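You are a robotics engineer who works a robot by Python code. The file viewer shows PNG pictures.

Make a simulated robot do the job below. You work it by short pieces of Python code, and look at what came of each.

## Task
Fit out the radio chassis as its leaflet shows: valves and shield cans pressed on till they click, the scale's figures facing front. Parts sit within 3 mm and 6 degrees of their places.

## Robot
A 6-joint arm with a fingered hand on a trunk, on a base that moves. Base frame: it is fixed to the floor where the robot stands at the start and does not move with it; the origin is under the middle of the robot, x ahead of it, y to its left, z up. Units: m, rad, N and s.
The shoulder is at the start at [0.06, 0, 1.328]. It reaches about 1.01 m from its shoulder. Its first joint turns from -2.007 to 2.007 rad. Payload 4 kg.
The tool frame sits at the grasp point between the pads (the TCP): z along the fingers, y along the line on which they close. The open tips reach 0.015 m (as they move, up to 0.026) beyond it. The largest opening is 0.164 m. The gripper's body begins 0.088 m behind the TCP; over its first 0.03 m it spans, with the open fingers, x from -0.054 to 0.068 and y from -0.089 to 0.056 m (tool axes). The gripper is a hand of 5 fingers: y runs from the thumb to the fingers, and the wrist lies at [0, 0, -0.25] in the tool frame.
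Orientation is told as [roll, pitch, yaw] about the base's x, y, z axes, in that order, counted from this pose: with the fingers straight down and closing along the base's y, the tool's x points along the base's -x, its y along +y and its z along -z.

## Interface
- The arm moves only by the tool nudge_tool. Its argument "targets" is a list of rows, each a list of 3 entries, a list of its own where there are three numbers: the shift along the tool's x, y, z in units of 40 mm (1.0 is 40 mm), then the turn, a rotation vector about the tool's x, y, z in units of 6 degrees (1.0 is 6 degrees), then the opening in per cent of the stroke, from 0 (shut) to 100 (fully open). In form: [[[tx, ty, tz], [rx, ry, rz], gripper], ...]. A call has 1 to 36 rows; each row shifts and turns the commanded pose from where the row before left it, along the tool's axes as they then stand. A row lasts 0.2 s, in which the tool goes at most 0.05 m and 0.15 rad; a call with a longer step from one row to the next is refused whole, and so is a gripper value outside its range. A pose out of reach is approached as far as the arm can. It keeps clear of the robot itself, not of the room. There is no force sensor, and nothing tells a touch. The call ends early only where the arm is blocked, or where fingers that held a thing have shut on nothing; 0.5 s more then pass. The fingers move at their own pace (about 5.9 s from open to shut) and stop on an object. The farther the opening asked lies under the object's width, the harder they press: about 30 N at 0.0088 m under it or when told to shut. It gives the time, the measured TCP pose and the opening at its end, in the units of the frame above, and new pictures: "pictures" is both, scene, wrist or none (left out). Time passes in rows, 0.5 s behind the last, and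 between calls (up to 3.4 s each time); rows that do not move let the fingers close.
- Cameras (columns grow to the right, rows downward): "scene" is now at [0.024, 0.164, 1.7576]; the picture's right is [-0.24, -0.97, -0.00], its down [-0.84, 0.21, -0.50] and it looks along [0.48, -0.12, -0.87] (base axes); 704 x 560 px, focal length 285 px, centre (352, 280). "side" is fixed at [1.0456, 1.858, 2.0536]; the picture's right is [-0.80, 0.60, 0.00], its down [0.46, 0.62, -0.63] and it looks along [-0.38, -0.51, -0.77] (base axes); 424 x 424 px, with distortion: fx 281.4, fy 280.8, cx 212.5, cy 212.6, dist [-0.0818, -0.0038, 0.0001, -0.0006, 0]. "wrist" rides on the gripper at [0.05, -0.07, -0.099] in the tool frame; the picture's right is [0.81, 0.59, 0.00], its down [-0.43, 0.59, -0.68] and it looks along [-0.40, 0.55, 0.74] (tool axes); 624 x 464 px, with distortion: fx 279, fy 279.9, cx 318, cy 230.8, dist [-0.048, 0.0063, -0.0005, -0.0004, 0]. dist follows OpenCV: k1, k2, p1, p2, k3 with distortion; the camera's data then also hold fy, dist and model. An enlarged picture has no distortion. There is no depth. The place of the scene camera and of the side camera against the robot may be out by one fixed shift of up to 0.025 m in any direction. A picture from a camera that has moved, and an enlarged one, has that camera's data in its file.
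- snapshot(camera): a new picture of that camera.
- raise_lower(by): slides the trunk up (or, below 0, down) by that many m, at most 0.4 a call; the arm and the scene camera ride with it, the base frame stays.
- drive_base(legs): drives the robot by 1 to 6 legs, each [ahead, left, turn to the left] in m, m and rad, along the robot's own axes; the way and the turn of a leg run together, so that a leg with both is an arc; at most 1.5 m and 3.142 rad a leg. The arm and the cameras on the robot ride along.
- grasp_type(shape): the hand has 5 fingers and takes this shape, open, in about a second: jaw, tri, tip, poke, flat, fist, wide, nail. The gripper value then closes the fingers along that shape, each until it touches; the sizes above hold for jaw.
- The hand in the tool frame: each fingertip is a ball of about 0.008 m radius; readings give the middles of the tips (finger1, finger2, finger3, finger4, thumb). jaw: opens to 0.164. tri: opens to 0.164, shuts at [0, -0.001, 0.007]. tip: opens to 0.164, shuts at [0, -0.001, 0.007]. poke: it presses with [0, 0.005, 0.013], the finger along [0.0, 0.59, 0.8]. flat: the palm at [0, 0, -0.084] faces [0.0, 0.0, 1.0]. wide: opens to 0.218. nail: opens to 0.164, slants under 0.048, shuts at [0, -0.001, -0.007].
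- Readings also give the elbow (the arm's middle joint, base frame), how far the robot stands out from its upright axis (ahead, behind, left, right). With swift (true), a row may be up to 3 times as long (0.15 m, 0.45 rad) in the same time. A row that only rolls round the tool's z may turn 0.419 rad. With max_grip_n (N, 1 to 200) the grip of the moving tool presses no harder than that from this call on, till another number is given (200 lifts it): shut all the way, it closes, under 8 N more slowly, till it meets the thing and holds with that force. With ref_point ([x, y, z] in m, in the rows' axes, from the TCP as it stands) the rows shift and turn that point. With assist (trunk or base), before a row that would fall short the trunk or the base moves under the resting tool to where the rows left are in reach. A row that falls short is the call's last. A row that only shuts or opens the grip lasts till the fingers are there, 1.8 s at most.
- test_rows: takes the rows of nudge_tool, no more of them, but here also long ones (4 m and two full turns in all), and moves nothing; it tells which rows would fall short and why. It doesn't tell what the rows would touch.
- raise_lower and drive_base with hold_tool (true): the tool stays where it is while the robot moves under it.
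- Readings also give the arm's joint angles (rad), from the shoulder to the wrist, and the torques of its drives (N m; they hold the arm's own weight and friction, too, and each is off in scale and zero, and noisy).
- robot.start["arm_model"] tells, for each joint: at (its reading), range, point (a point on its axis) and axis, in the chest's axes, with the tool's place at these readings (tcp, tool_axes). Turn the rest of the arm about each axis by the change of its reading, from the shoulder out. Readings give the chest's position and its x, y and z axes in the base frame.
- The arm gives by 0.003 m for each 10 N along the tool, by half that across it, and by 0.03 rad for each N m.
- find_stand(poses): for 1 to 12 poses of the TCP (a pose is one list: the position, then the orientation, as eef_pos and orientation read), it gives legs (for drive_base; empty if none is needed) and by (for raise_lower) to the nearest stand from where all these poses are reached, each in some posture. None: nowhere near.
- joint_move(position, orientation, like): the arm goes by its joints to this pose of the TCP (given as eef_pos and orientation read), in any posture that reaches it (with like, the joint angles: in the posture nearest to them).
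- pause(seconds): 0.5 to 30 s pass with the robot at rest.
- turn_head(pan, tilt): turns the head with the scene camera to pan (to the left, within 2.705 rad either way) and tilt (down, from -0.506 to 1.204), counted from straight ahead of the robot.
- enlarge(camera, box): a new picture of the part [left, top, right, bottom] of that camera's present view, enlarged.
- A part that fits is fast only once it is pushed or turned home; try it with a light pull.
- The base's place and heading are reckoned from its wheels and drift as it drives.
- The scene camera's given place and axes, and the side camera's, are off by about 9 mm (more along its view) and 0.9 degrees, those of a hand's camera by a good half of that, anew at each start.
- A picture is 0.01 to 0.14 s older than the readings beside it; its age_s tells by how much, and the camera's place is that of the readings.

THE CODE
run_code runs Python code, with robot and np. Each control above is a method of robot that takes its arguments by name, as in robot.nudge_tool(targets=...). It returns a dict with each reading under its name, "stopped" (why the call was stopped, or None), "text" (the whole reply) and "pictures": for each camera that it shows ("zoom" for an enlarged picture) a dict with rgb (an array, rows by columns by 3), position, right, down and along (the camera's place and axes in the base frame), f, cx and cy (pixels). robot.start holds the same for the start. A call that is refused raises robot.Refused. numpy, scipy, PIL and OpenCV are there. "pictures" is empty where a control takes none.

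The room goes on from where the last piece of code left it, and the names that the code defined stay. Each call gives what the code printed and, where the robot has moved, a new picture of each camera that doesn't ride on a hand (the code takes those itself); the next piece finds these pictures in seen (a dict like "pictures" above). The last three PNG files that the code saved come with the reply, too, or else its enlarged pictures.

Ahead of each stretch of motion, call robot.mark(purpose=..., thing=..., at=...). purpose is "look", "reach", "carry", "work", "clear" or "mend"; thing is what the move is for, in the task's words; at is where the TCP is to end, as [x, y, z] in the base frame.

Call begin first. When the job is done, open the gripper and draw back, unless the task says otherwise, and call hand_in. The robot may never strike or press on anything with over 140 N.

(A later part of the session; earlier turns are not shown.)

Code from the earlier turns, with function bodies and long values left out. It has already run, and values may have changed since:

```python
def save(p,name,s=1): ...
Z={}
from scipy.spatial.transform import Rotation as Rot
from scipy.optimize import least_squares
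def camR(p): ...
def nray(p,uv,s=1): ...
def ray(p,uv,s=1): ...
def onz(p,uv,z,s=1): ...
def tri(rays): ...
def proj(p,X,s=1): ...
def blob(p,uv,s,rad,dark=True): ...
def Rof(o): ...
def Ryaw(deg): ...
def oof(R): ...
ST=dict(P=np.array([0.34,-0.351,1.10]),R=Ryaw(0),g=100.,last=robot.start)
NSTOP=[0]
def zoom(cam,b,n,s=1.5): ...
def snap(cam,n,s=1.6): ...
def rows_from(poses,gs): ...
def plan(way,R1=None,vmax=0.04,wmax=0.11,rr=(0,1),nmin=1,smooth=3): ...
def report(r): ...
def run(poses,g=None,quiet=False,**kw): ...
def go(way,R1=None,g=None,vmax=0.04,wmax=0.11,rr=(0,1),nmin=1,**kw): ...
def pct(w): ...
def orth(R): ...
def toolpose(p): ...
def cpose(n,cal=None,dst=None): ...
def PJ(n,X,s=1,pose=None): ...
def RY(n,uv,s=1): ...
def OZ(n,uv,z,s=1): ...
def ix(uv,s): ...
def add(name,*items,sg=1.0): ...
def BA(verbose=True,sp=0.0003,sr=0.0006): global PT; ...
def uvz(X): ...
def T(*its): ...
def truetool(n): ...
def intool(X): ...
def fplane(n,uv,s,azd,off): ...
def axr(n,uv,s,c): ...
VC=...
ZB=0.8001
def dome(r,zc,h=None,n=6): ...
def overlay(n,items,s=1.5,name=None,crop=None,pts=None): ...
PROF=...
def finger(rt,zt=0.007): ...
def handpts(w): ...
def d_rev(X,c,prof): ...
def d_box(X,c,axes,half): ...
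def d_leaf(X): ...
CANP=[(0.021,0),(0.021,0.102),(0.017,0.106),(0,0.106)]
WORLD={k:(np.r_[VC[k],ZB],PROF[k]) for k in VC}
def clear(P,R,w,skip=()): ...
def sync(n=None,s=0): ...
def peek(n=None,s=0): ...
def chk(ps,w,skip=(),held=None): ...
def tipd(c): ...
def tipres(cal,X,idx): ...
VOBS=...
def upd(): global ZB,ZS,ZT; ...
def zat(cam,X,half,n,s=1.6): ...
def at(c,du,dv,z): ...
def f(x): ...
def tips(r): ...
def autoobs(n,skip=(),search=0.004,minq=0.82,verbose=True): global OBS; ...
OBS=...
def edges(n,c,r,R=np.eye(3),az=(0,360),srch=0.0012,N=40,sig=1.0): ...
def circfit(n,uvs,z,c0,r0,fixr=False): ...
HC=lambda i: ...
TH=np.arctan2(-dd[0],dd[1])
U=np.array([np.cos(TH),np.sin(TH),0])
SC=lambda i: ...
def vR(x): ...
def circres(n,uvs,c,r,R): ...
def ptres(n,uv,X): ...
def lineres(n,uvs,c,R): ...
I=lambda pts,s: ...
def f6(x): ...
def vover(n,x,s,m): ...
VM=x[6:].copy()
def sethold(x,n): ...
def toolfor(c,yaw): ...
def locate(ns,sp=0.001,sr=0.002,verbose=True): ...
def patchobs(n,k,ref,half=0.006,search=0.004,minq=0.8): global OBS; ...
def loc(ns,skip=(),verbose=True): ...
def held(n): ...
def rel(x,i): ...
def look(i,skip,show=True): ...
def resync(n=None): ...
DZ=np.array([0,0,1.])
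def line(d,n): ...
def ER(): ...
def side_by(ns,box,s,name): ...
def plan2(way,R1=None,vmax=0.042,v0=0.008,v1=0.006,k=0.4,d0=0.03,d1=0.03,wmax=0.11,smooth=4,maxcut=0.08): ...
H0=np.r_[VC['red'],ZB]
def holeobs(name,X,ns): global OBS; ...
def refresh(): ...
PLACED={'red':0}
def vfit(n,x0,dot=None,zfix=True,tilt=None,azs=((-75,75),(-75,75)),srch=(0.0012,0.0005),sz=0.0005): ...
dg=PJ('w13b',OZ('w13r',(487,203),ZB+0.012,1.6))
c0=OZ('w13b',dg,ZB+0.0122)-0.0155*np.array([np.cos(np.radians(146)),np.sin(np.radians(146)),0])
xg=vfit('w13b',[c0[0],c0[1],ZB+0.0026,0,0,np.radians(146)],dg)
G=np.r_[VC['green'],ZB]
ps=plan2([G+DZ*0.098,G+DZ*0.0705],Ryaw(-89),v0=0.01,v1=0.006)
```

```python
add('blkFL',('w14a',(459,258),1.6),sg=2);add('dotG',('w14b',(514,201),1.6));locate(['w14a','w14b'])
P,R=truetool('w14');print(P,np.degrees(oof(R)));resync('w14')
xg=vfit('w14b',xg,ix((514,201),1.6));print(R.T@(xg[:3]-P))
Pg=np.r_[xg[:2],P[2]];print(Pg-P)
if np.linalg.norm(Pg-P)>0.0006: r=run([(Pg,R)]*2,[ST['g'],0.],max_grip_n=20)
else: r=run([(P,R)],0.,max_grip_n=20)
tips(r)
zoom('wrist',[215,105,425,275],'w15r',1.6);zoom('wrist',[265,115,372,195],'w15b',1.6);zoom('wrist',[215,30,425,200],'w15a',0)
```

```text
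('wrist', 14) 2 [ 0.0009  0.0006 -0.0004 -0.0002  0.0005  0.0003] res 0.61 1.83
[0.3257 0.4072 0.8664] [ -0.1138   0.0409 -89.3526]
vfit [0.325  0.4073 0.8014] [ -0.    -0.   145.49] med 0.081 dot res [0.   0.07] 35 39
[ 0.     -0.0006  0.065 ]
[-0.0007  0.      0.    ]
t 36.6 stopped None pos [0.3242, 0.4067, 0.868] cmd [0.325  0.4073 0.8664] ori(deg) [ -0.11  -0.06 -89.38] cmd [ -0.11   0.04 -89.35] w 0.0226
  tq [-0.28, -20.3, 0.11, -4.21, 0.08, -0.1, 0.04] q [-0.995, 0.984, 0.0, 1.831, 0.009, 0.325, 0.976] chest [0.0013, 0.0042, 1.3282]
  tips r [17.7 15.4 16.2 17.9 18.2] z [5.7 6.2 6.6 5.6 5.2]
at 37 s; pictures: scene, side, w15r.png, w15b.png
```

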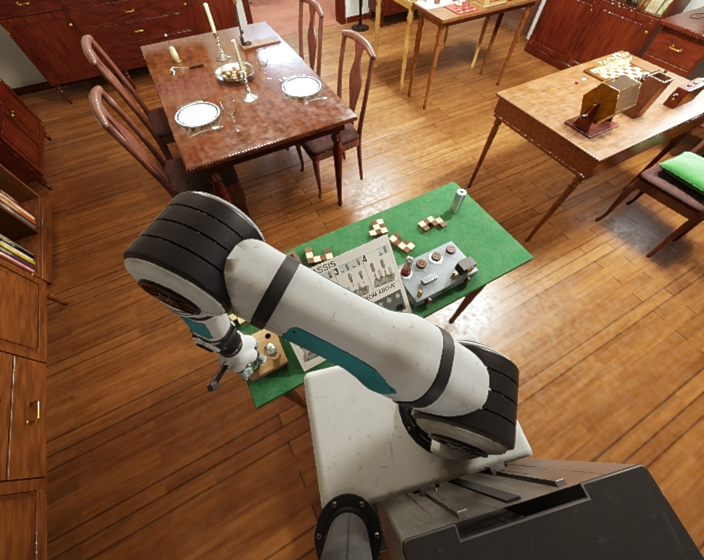

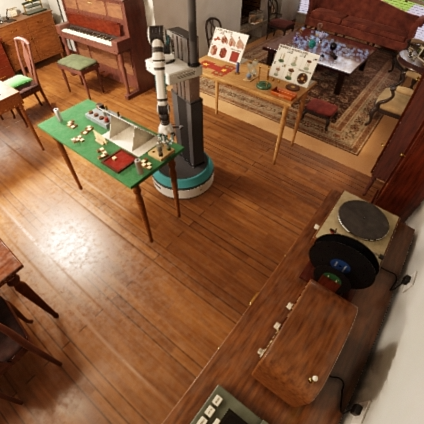

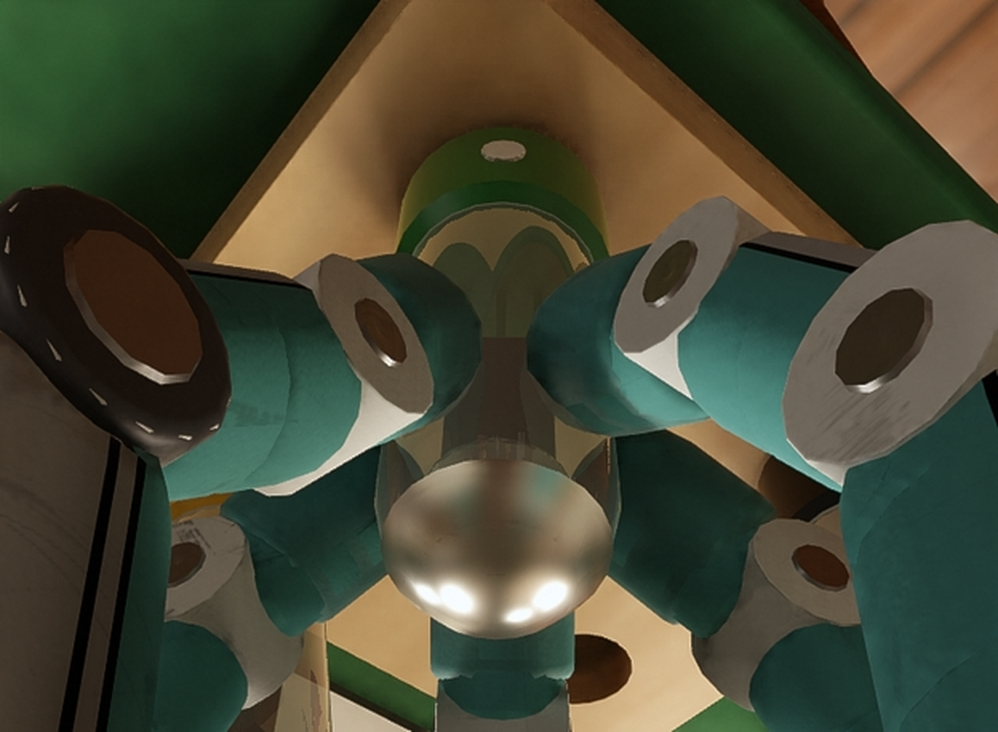

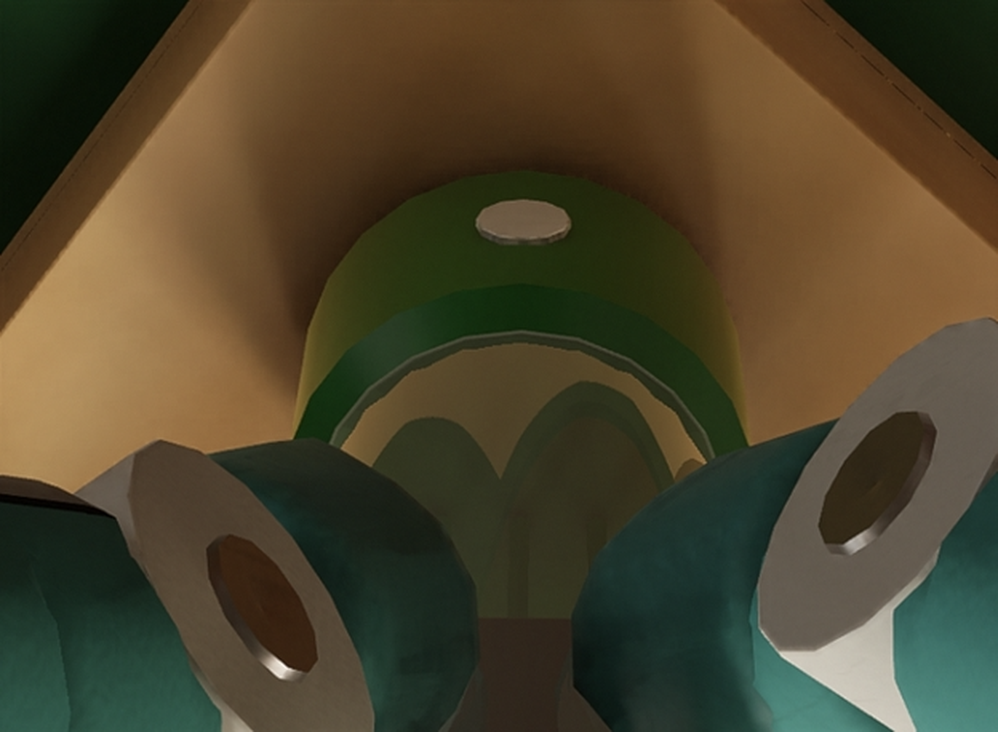

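```python
del WORLD['green']
yaw=-89.35+np.degrees(TH)+180-145.5;S=SC(2)
ps=plan2([ST['P']+DZ*0.215,S+DZ*0.25,S+DZ*(0.065+0.0142+0.014)],Ryaw(yaw),d0=0.12,d1=0.05,v0=0.006)
if chk(ps,0.022,held=(0.082,0.016))>8:
    robot.mark(purpose='carry',thing='green valve',at=(S+DZ*0.067).tolist())
    r=run(ps);tips(r)
    ST['hp']=np.array([-0.0005,0.0005,0.065]);ST['hR']=ST['R'].T@Rot.from_euler('z',TH+np.pi).as_matrix()
    x=look(2,['h0','h2']);zoom('wrist',[215,105,425,275],f'w{NSTOP[0]}r',0);print(NSTOP)
```

```text
rows 31 {'leaf': (80.4, 'f3.0', [0.325, 0.407, 0.869]), 'black': (14.1, 'f2.0', [0.325, 0.407, 0.869]), 'yellow': (13.1, 'f4.1', [0.325, 0.407, 0.869]), 'held-leaf': (56.6, '', [0.513, -0.121, 1.085])}
every row is in reach
t 43.7 stopped None pos [0.5733, -0.2977, 0.9319] cmd [ 0.5752 -0.2973  0.9296] ori(deg) [ -0.11   0.11 -39.76] cmd [  0.     0.   -39.84] w 0.023
  tq [0.08, -22.94, -0.03, -6.06, -0.01, -0.2, 0.04] q [0.525, 1.004, 0.0, 1.497, -0.003, 0.642, -1.4] chest [0.0026, -0.0022, 1.3281]
  tips r [17.7 16.8 16.2 17.9 18.2] z [5.7 6.3 6.6 5.6 5.2]
('wrist', 16) 19 [ 0.     -0.0006  0.0003 -0.0001 -0.0012 -0.0007] res 0.34 1.74
('scene', 16) 9 [-0.0001  0.     -0.0002 -0.0001 -0.0001 -0.    ] res 0.28 0.82
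base uvz mm [-1.72 -1.02 29.69] tip [-1.76 -1.04 15.52] tilt [-0.13  0.14] yaw -0.01
  tool [ 0.5732 -0.2986  0.9311] err mm [-1.94 -1.34  1.49] deg [-0.13  0.14 -0.01]
[16]
at 44 s; pictures: scene, side, w16s_o.png, c16_o.png, s16_o.png
```

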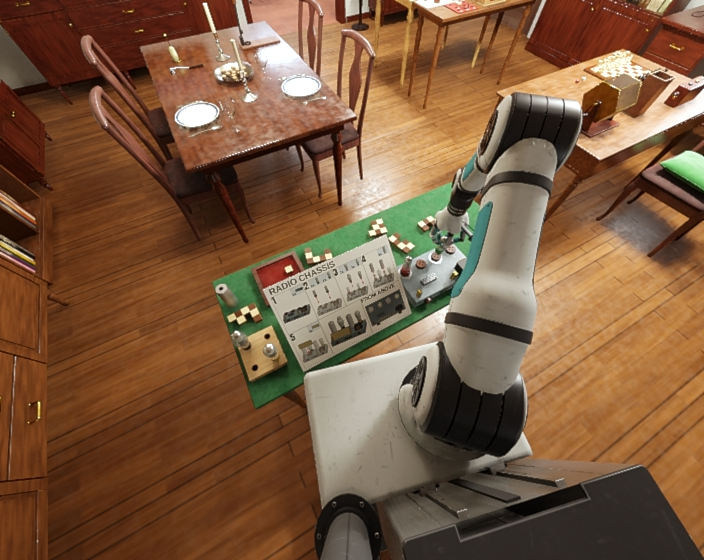

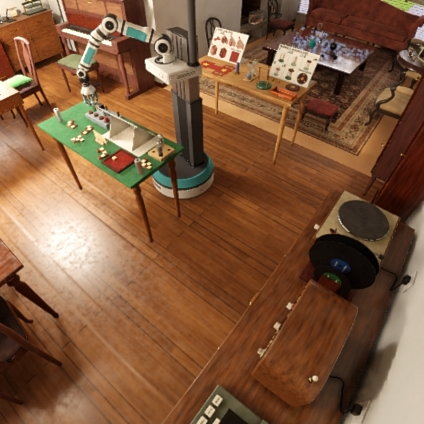

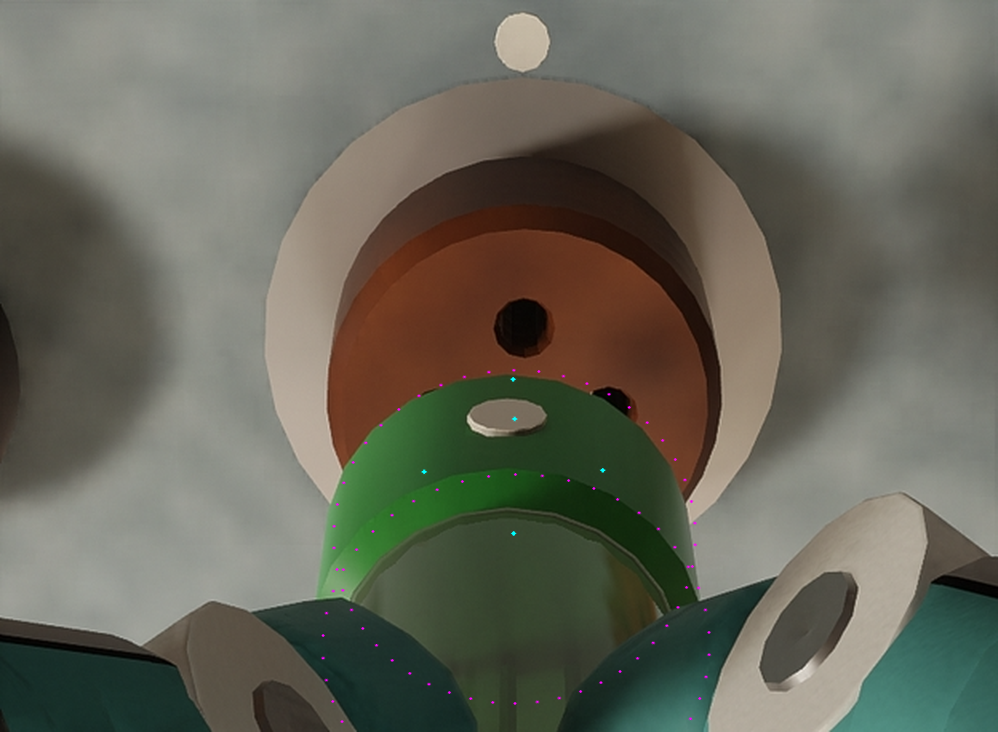

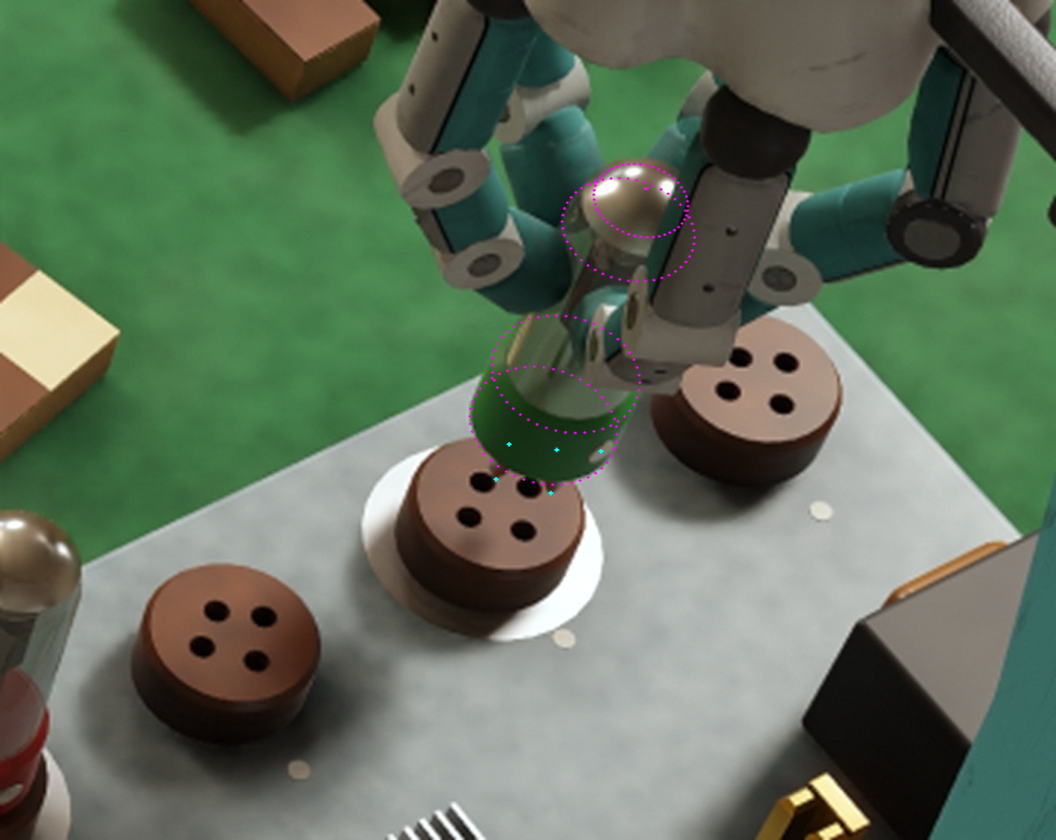

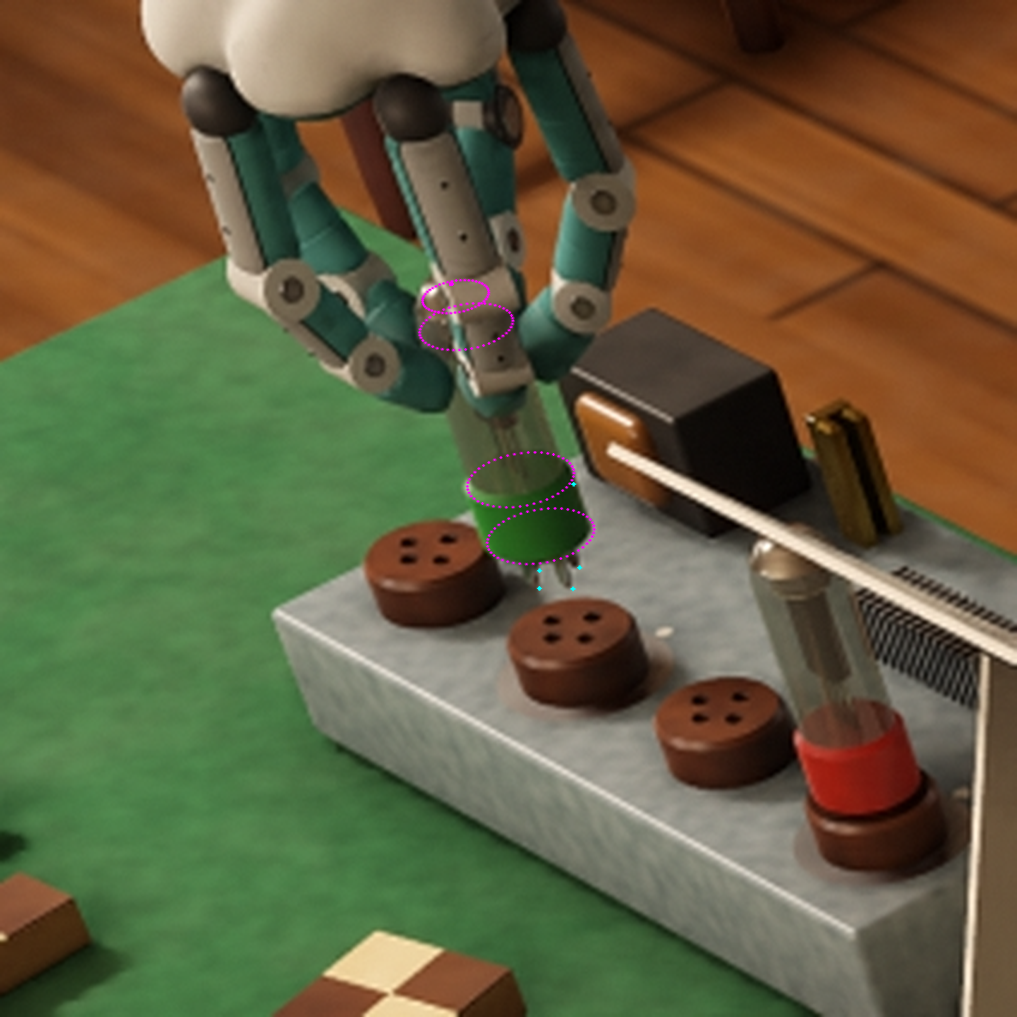

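```python
s_=least_squares(f6,[0.5415,-0.162,0.921,0,0,TH+np.pi,0.0155,0.0155,0.017,0.0163,0.011,-0.013,0.013],x_scale=0.001);x6=s_.x;print(x6[:3],np.degrees(x6[3:6]),x6[6:])
capR=I([(399,535),(410,500),(440,474),(475,462),(510,459),(545,463),(580,477),(607,500),(620,535)],1.6)
capG=I([(387,530),(400,497),(430,471),(465,458),(502,454),(540,458),(575,471),(604,497),(616,530)],1.6)
for n,uv,xx in[('w6r',capR,x6),('w14r',capG,xg)]:
    s=least_squares(lambda y:circres(n,uv,xx[:3]+vR(xx)[:,2]*y[1],y[0],vR(xx))*1000,[0.012,0.072],x_scale=0.001);print(s.x,s.fun.round(2))
def mfit(x0,circs,dots,srch=(0.0012,0.0006,0.0005),stilt=0.005,show=True,pts=(),rdm=None):
    x=np.array(x0[:6],float)
    for sr_ in srch:
        R=vR(x);E=[]
        for n,r_,z_,az,w in circs:
            o,_=cpose(n);d=R.T@(o-x[:3]);a=np.degrees(np.arctan2(d[1],d[0]))
            E.append(edges(n,x[:3]+R[:,2]*z_,r_,R,(a+az[0],a+az[1]),sr_*(1 if n[0]=='w' else 1.8),N=30,sig=0.7))
        def f(y):
            R=vR(y);out=[]
            for (n,r_,z_,az,w),e in zip(circs,E): out.append(circres(n,e,y[:3]+R[:,2]*z_,r_,R)*w if len(e) else np.zeros(0))
            for n,uv,w in dots: out.append(ptres(n,uv,y[:3]+R@[VM[3],0,VM[4]])*w)
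            for n,uv,p,w in pts: out.append(ptres(n,uv,y[:3]+R@p)*w)
            out.append(np.array([y[3]*stilt,y[4]*stilt,(y[5]-x0[5])*1e-4]));return out
        s=least_squares(lambda y:np.concatenate(f(y))*1000,x,x_scale=0.001,loss='soft_l1',f_scale=0.1);x=s.x
    print('mfit',x[:3],np.degrees(x[3:]).round(2),[(len(o),round(float(np.median(o))*1000,2),round(float(np.median(np.abs(o)))*1000,2)) for o in f(x)[:-1] if len(o)]);return x
def tozoom(n,uv,s,m):
    o,d=RY(n,uv,s);return PJ(m,o+d*0.2)
k=16
circs=[(f'w{k}s',VM[0],0,(-70,70),0.5),(f'w{k}s',VM[1],VM[2],(-65,65),0.5),(f'c{k}',VM[0],0,(-80,80),0.3),(f's{k}',VM[0],0,(-85,85),0.2),(f'w{k}r',0.0118,0.0735,(-70,70),0.3)]
x=mfit(x,circs,[(f'w{k}s',ix((506,416),1.6),3),(f'c{k}',ix((601,452),1.5),1)]);rel(x,2)
P,R=truetool('w16a');print(R.T@(x[:3]-P),R.T@vR(x)[:,2])
vover('w16s',x,1.6,VM);overlay('w16r',[(x[:3],[(0.0118,0.0735),(VM[0],0)],vR(x))],1.6);vover('s16',x,2.4,VM)
```

```text
[ 0.5421 -0.1621  0.922 ] [ -0.6799  -0.9747 199.1137] [ 0.0153  0.0152  0.018   0.0157  0.0099 -0.0142  0.013 ]
[0.0117 0.0745] [-0.07  0.3   0.29  0.04 -0.15 -0.16 -0.14 -0.04 -0.08]
[0.012  0.0732] [ 0.07  0.16  0.13 -0.02 -0.12 -0.07  0.04 -0.01 -0.18]
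mfit [ 0.5744 -0.2992  0.8658] [  0.37  -1.19 194.91] [(30, -0.05, 0.05), (30, 0.08, 0.08), (30, -0.07, 0.07), (21, 0.02, 0.05), (30, -0.03, 0.05), (2, 0.29, 0.29), (2, -0.13, 0.17)]
base uvz mm [-1.17 -1.64 29.36] tip [-0.86 -1.63 15.19] tilt [ 0.37 -1.19] yaw -0.11
[-0.0013  0.0006  0.0653] [ 0.0121 -0.0217 -0.9997]
at 44 s; pictures: w16s_o.png, w16r_o.png, s16_o.png
```

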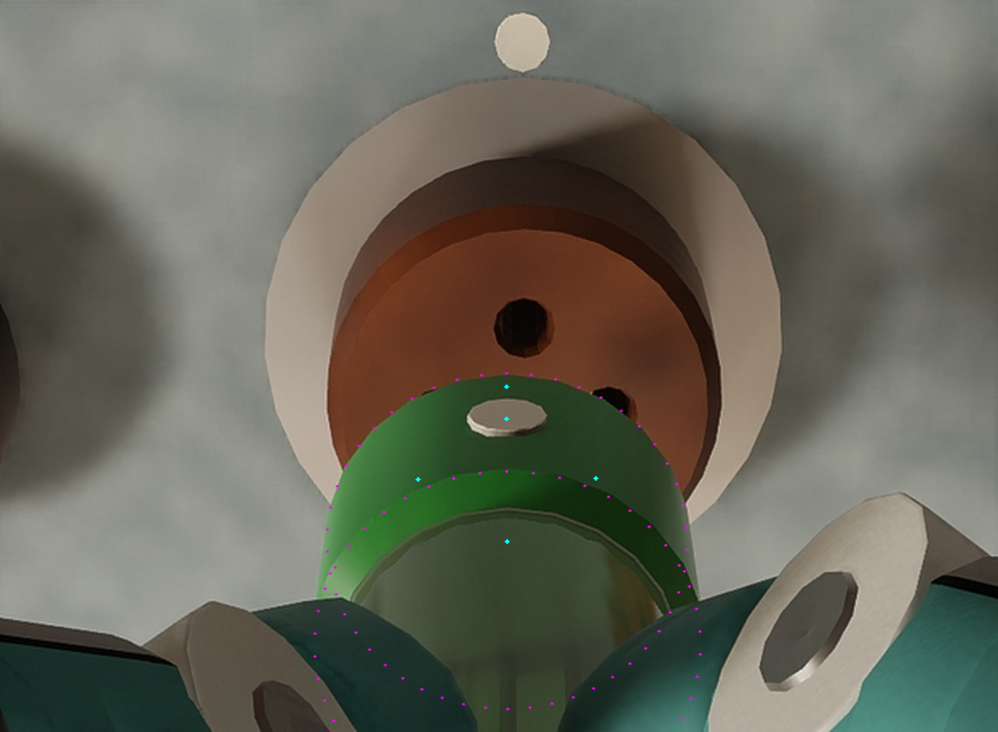

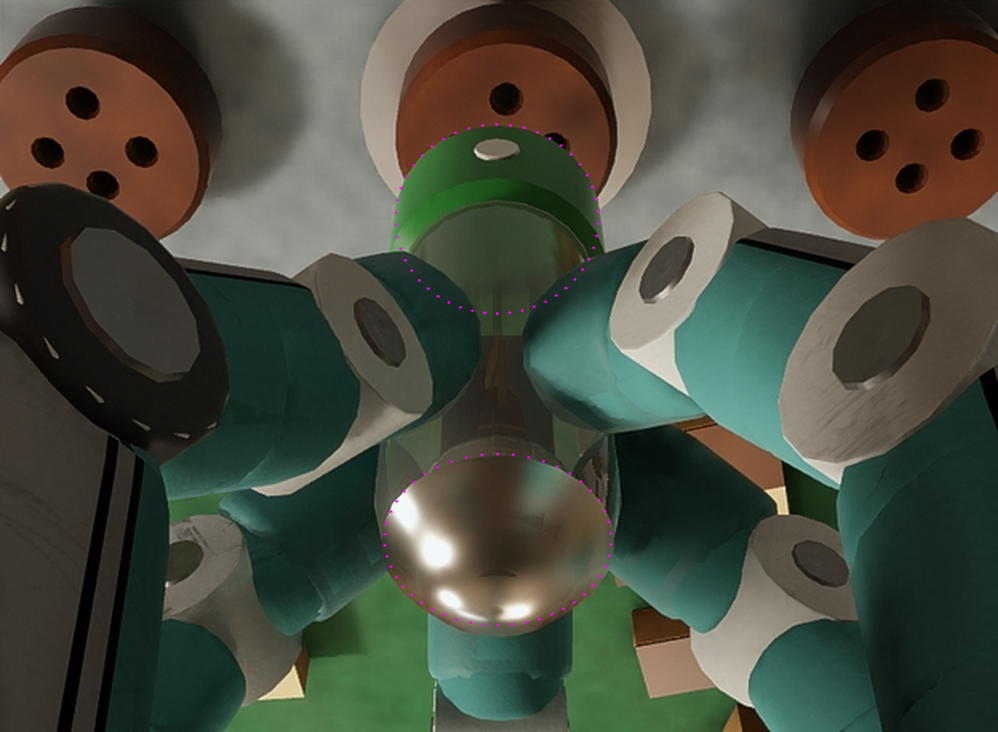

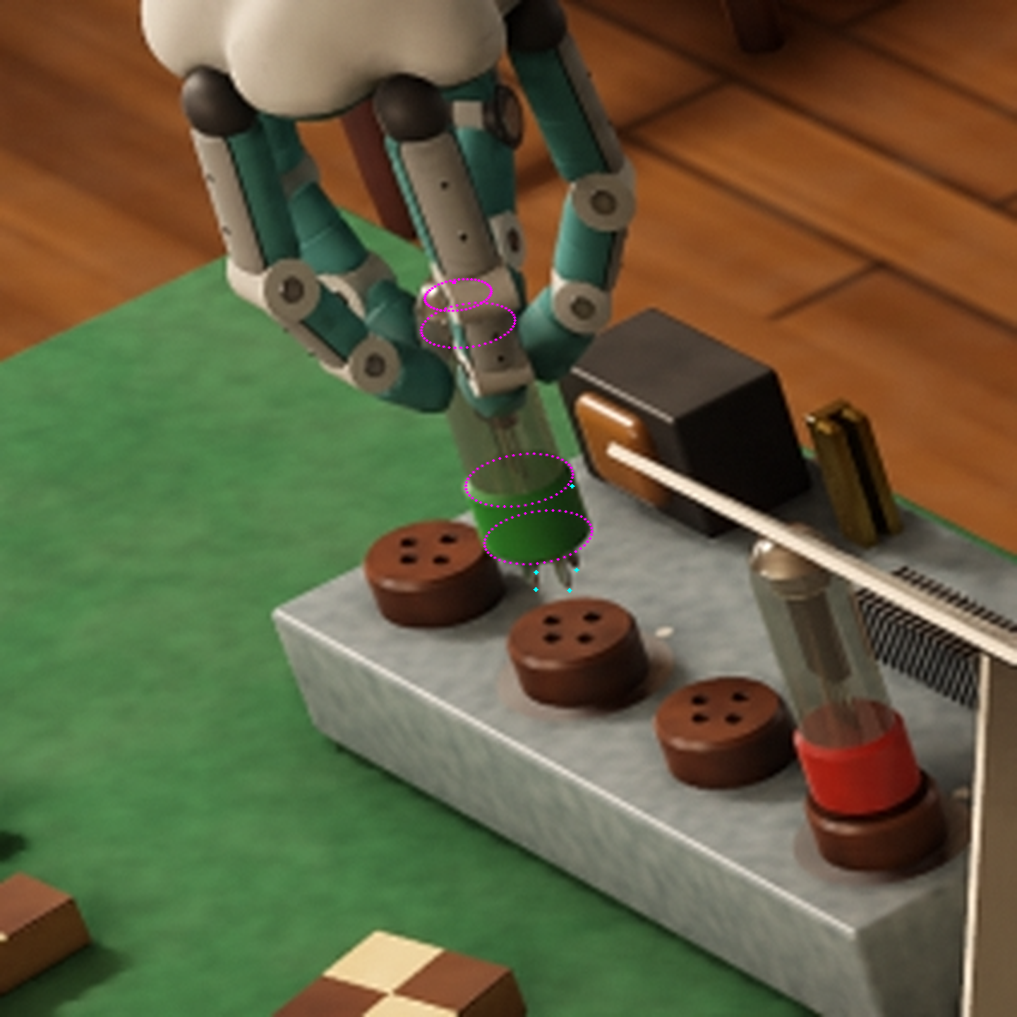

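```python
x[3:5]*=0.5;sethold(x,'w16a')
Pt,Rt=toolfor(SC(2)+DZ*(0.0142+0.002),TH+np.pi)
ps=plan2([Pt],Rt,v0=0.006,v1=0.004);print(len(ps))
r=run(ps);x=look(2,['h0','h2'])
```

```text
3
t 44.8 stopped None pos [0.5732, -0.2949, 0.9211] cmd [ 0.5746 -0.2965  0.9179] ori(deg) [ -0.92   0.34 -39.82] cmd [ -0.72   0.36 -39.74] w 0.023
  tq [0.4, -22.49, -0.41, -6.54, -0.01, -0.16, 0.03] q [0.517, 1.031, 0.0, 1.478, -0.023, 0.639, -1.375] chest [0.0027, -0.0021, 1.3281]
('wrist', 17) 16 [-0.0001 -0.0006  0.0003 -0.0003 -0.0024 -0.001 ] res 0.46 2.39
('scene', 17) 8 [-0.0001  0.     -0.0001 -0.     -0.0001  0.    ] res 0.2 0.75
base uvz mm [-0.49  0.25 17.26] tip [-0.55  0.2   3.09] tilt [-0.26  0.17] yaw -0.15
  tool [ 0.5742 -0.2961  0.919 ] err mm [-0.35  0.42  1.06] deg [-0.26  0.17 -0.15]
at 45 s; pictures: scene, side, w17s_o.png, c17_o.png, s17_o.png
```

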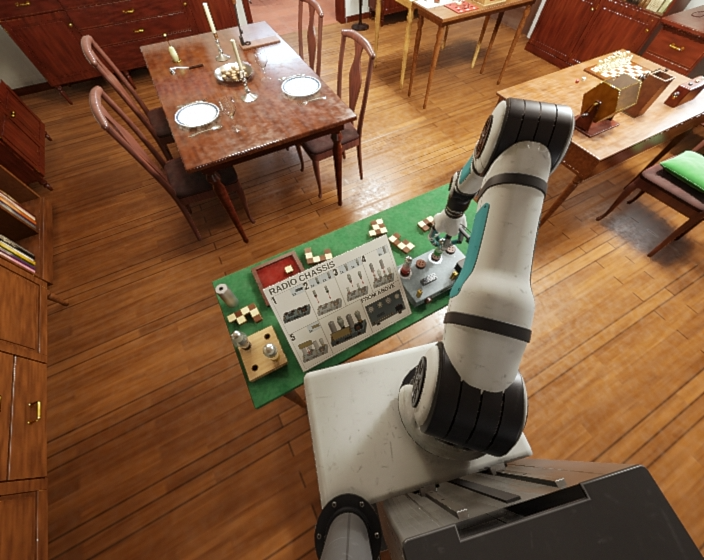

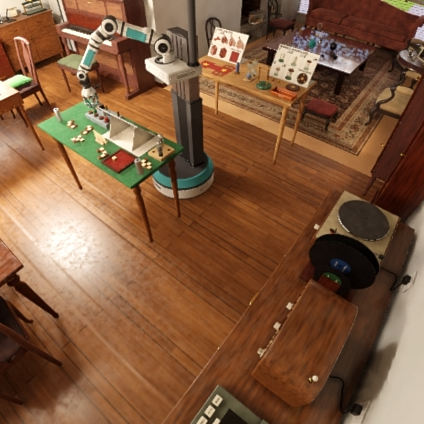

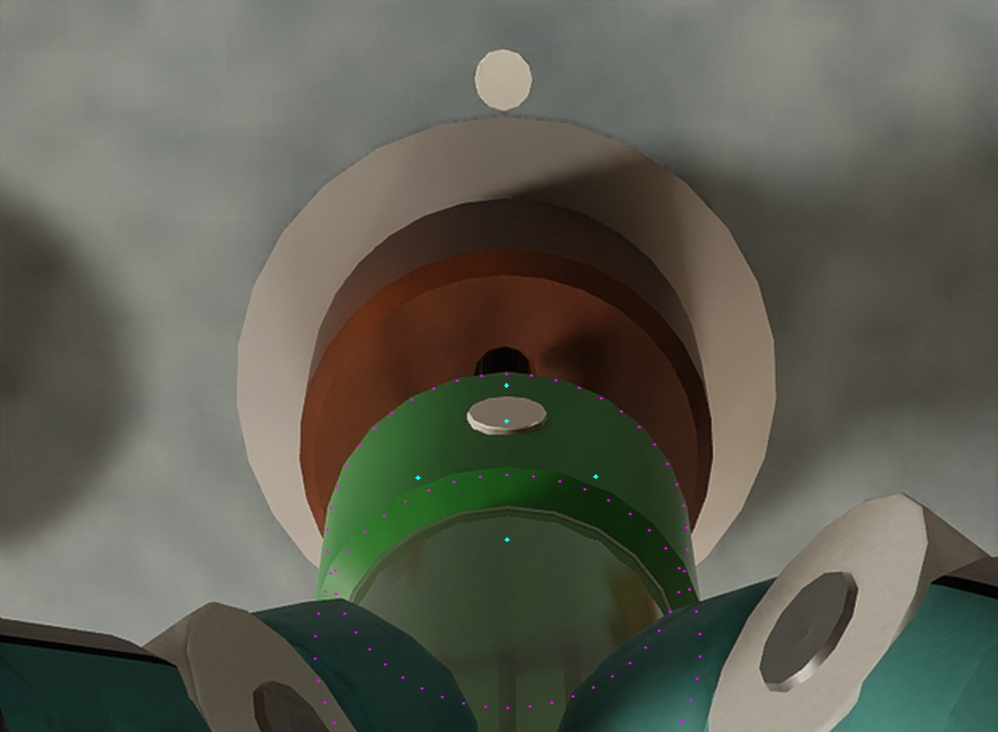

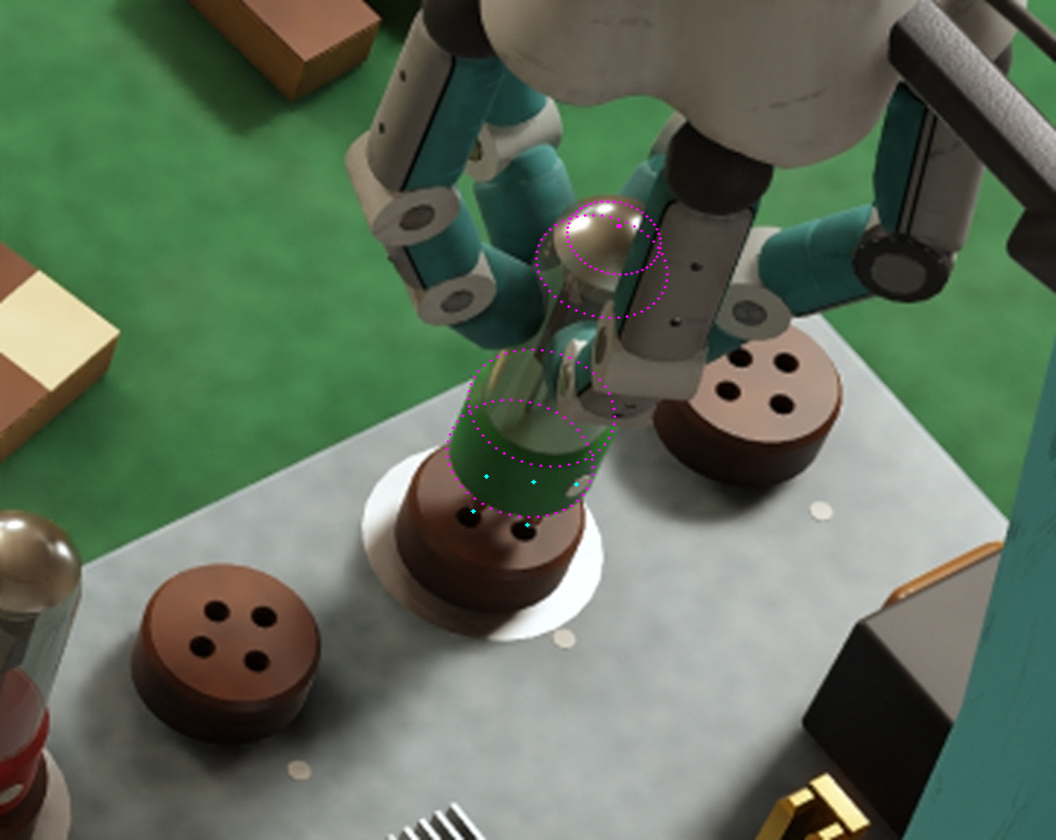

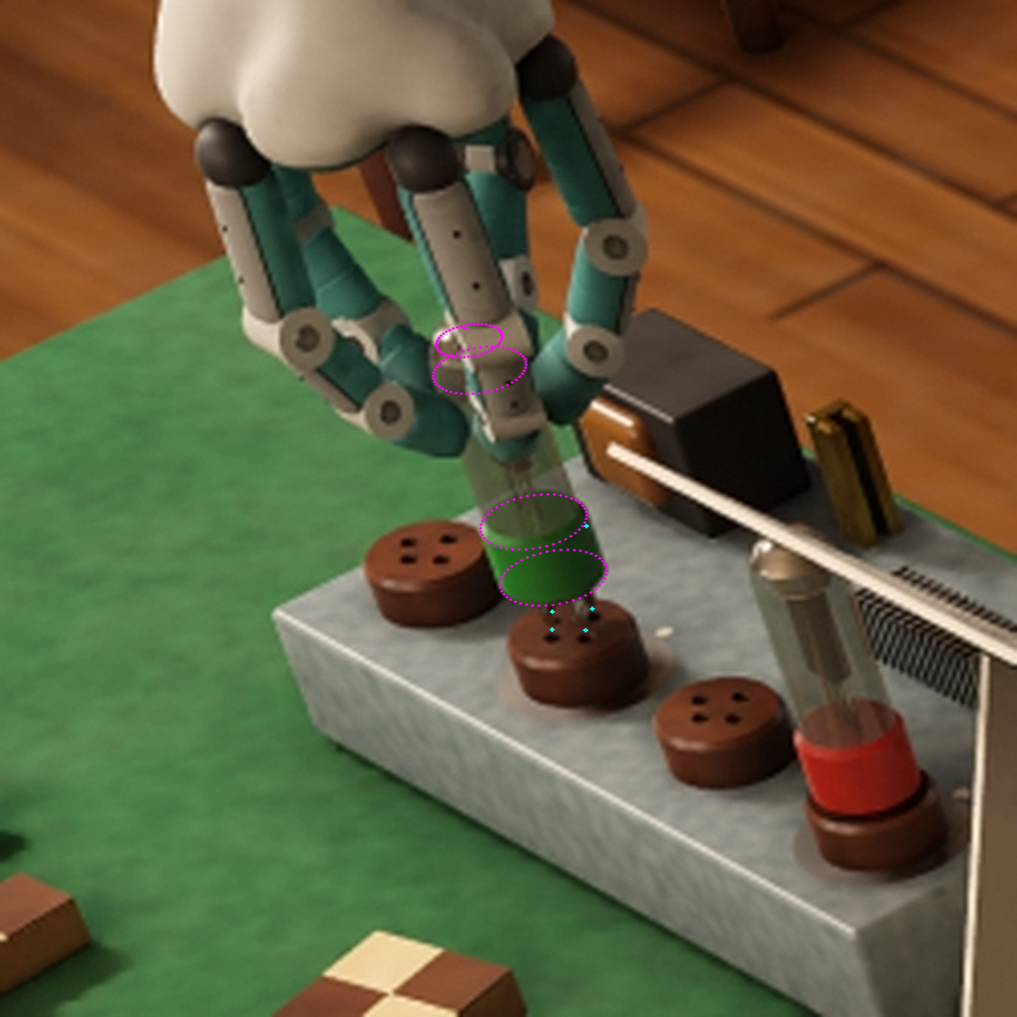

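```python
def press(i,x,over=0.008,seat=0.0023,extra=np.zeros(3)):
    resync();tip=x[:3]+vR(x)[:,2]*VM[5]*0.7;d=(SC(i)-tip)*[1,1,0]+extra;h=x[2]-SC(i)[2]-seat;P=ST['P']+d;R=ST['R'];e=ER()
    n=max(2,int(np.ceil((h-0.002)/0.004)))
    ps=[(P-DZ*0.002,R)]+[(P-DZ*(0.002+(h-0.002)*(j+1)/n),R) for j in range(n)]+[(P-DZ*(h+over*t)-e*0.12*over*t,R) for t in(0.4,0.75,1)]
    ST['seat']=P-DZ*h
    return run(ps)
def pull(up=0.0022):
    return run(line(ST['seat']+DZ*up-ST['P'],3))
robot.mark(purpose='work',thing='green valve',at=(SC(2)+DZ*0.0675).tolist())
r=press(2,x,extra=U*0.0002);tips(r);x=look(2,['h0','h2'])
```

```text
t 46.8 stopped None pos [0.5752, -0.2955, 0.9044] cmd [ 0.5742 -0.2956  0.896 ] ori(deg) [ -0.8    0.29 -39.76] cmd [ -1.03   0.32 -39.89] w 0.0234
  tq [-0.69, -16.41, -0.02, -3.14, 0.16, -0.83, 0.08] q [0.515, 1.073, 0.0, 1.45, -0.026, 0.623, -1.37] chest [0.0013, -0.0001, 1.3281]
  tips r [17.7 15.6 14.3 17.3 18.2] z [5.7 6.  4.4 4.8 5.2]
('wrist', 18) 10 [-0.0007 -0.0005 -0.      0.0004 -0.0044  0.    ] res 0.78 1.95
('scene', 18) 6 [ 0.     -0.     -0.     -0.0001 -0.0001 -0.0001] res 0.38 0.75
base uvz mm [ 0.49 -0.18  1.08] tip [  0.46  -0.28 -13.09] tilt [-0.43  0.04] yaw -0.17
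  tool [ 0.5752 -0.2961  0.9028] err mm [ 0.98 -0.43  6.77] deg [-0.17 -0.13 -0.02]
at 47 s; pictures: scene, side, w18s_o.png, c18_o.png, s18_o.png
```

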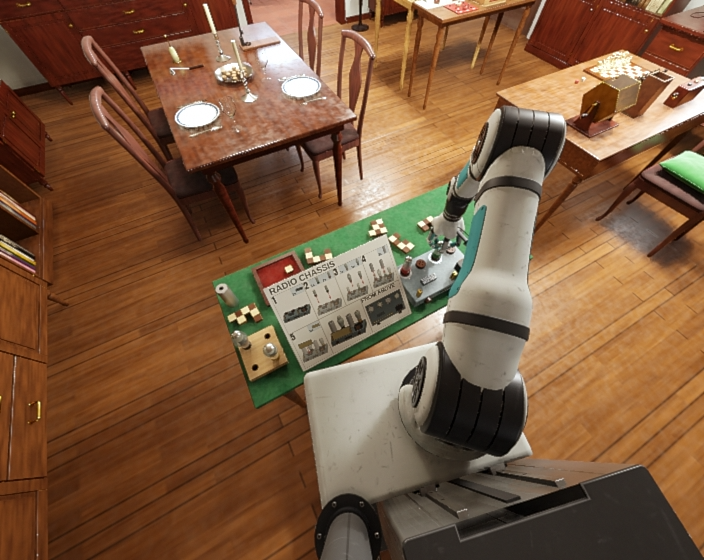

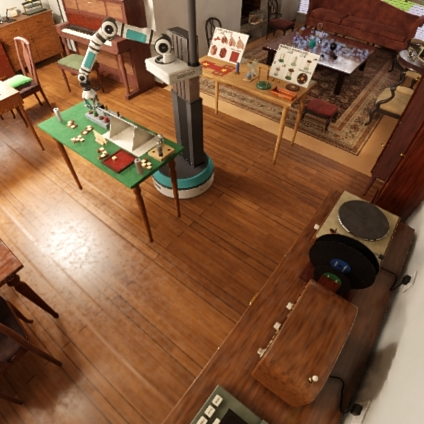

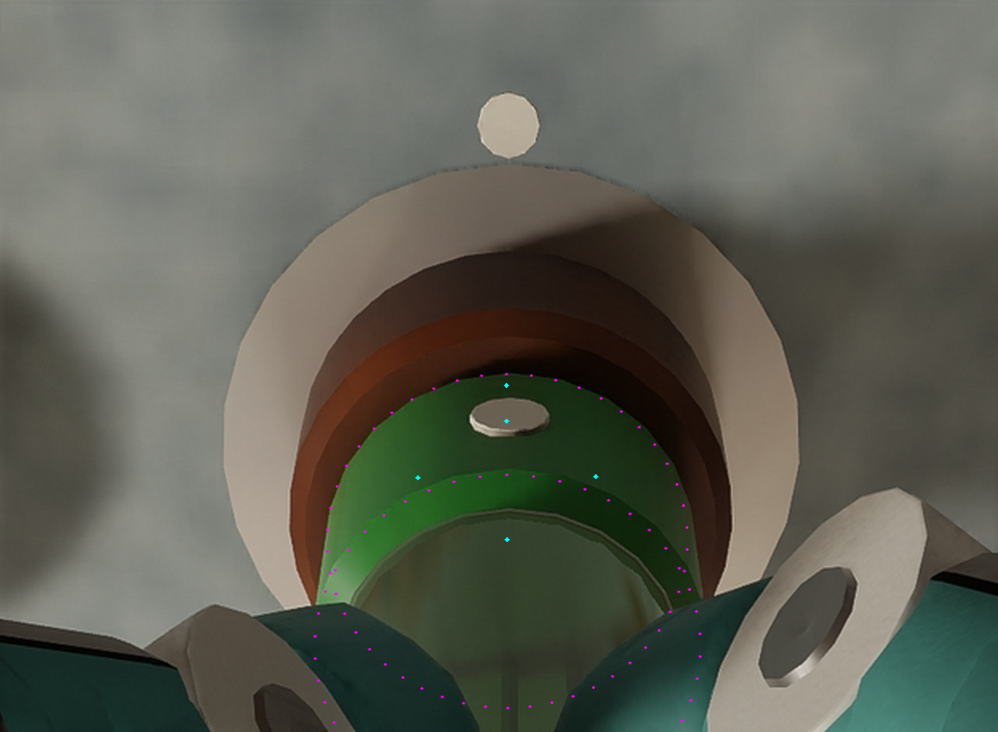

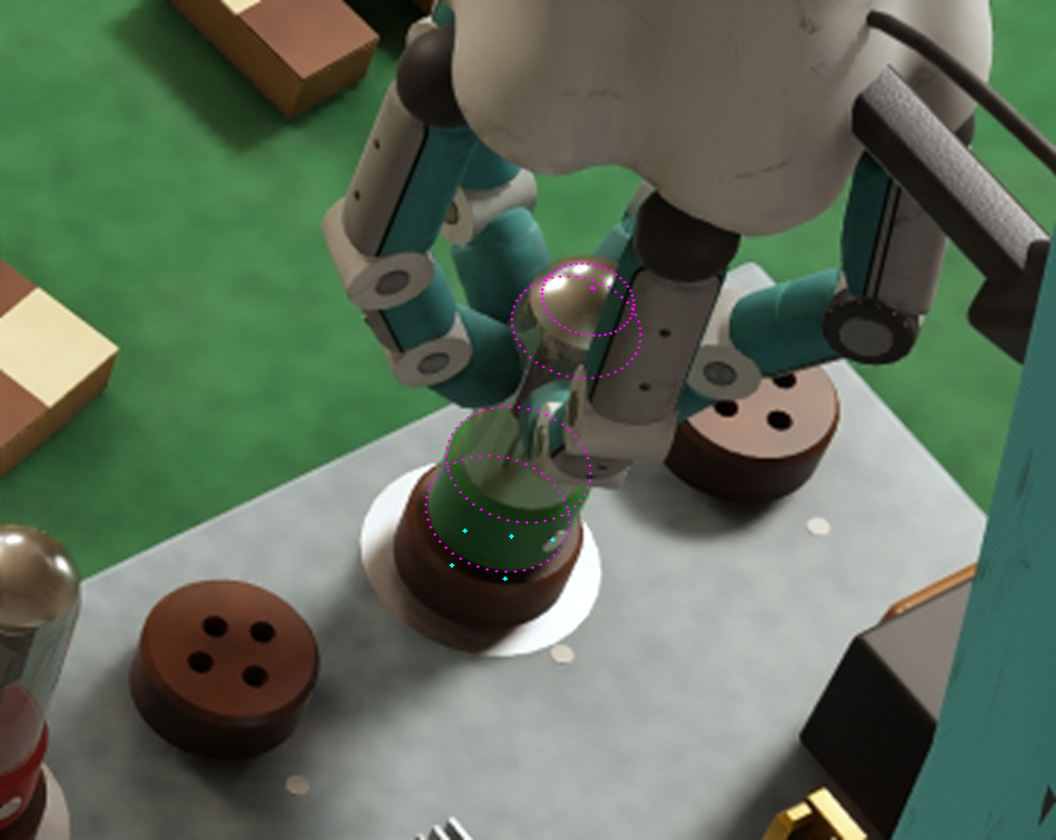

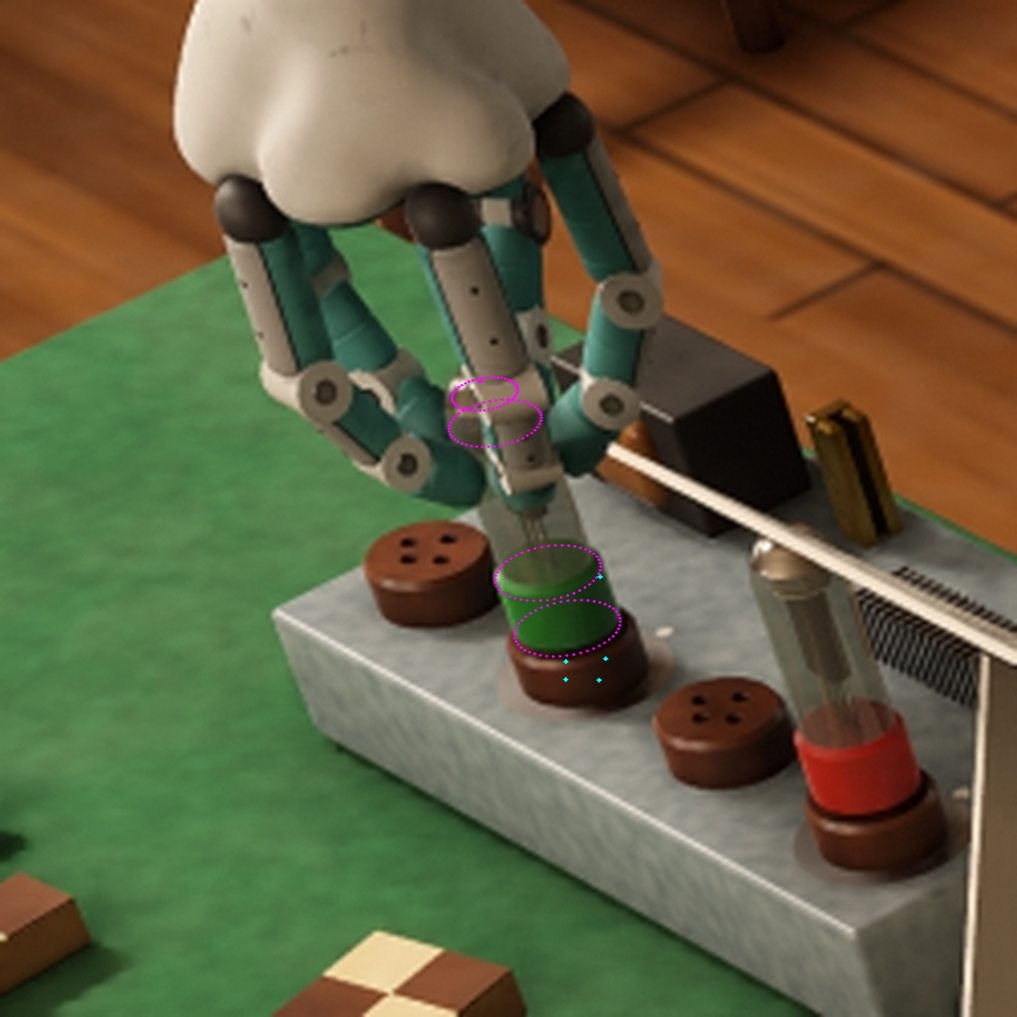

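```python
r=pull(0.0018);tips(r);x=look(2,['h0','h2'],show=False);k=NSTOP[0]
side_by([f's{k-1}',f's{k}'],(185,205,285,305),5,'cmp_s.png')
side_by([f'w{k-1}s',f'w{k}s'],(130,40,510,400),1.35,'cmp_w.png')
```

```text
t 47.6 stopped None pos [0.575, -0.2944, 0.9042] cmd [ 0.575  -0.2961  0.9058] ori(deg) [ -0.86   0.46 -39.71] cmd [ -1.03   0.32 -39.89] w 0.0234
  tq [-0.78, -25.21, -0.19, -6.88, 0.32, -0.03, 0.04] q [0.515, 1.068, 0.0, 1.456, -0.024, 0.627, -1.372] chest [0.002, 0.0004, 1.3281]
  tips r [17.7 15.6 14.3 17.3 18.2] z [5.7 6.  4.4 4.8 5.2]
('wrist', 19) 11 [ 0.0003 -0.0015  0.      0.0015 -0.0023 -0.0011] res 0.78 2.5
('scene', 19) 6 [ 0.0001 -0.      0.0001 -0.0001 -0.0001 -0.0001] res 0.33 0.67
base uvz mm [0.3  0.14 1.6 ] tip [  0.22   0.1  -12.57] tilt [-0.23  0.26] yaw -0.17
  tool [ 0.5751 -0.296   0.9034] err mm [ 0.13  0.08 -2.5 ] deg [ 0.03  0.09 -0.02]
at 48 s; pictures: scene, side, cmp_s.png, cmp_w.png
```

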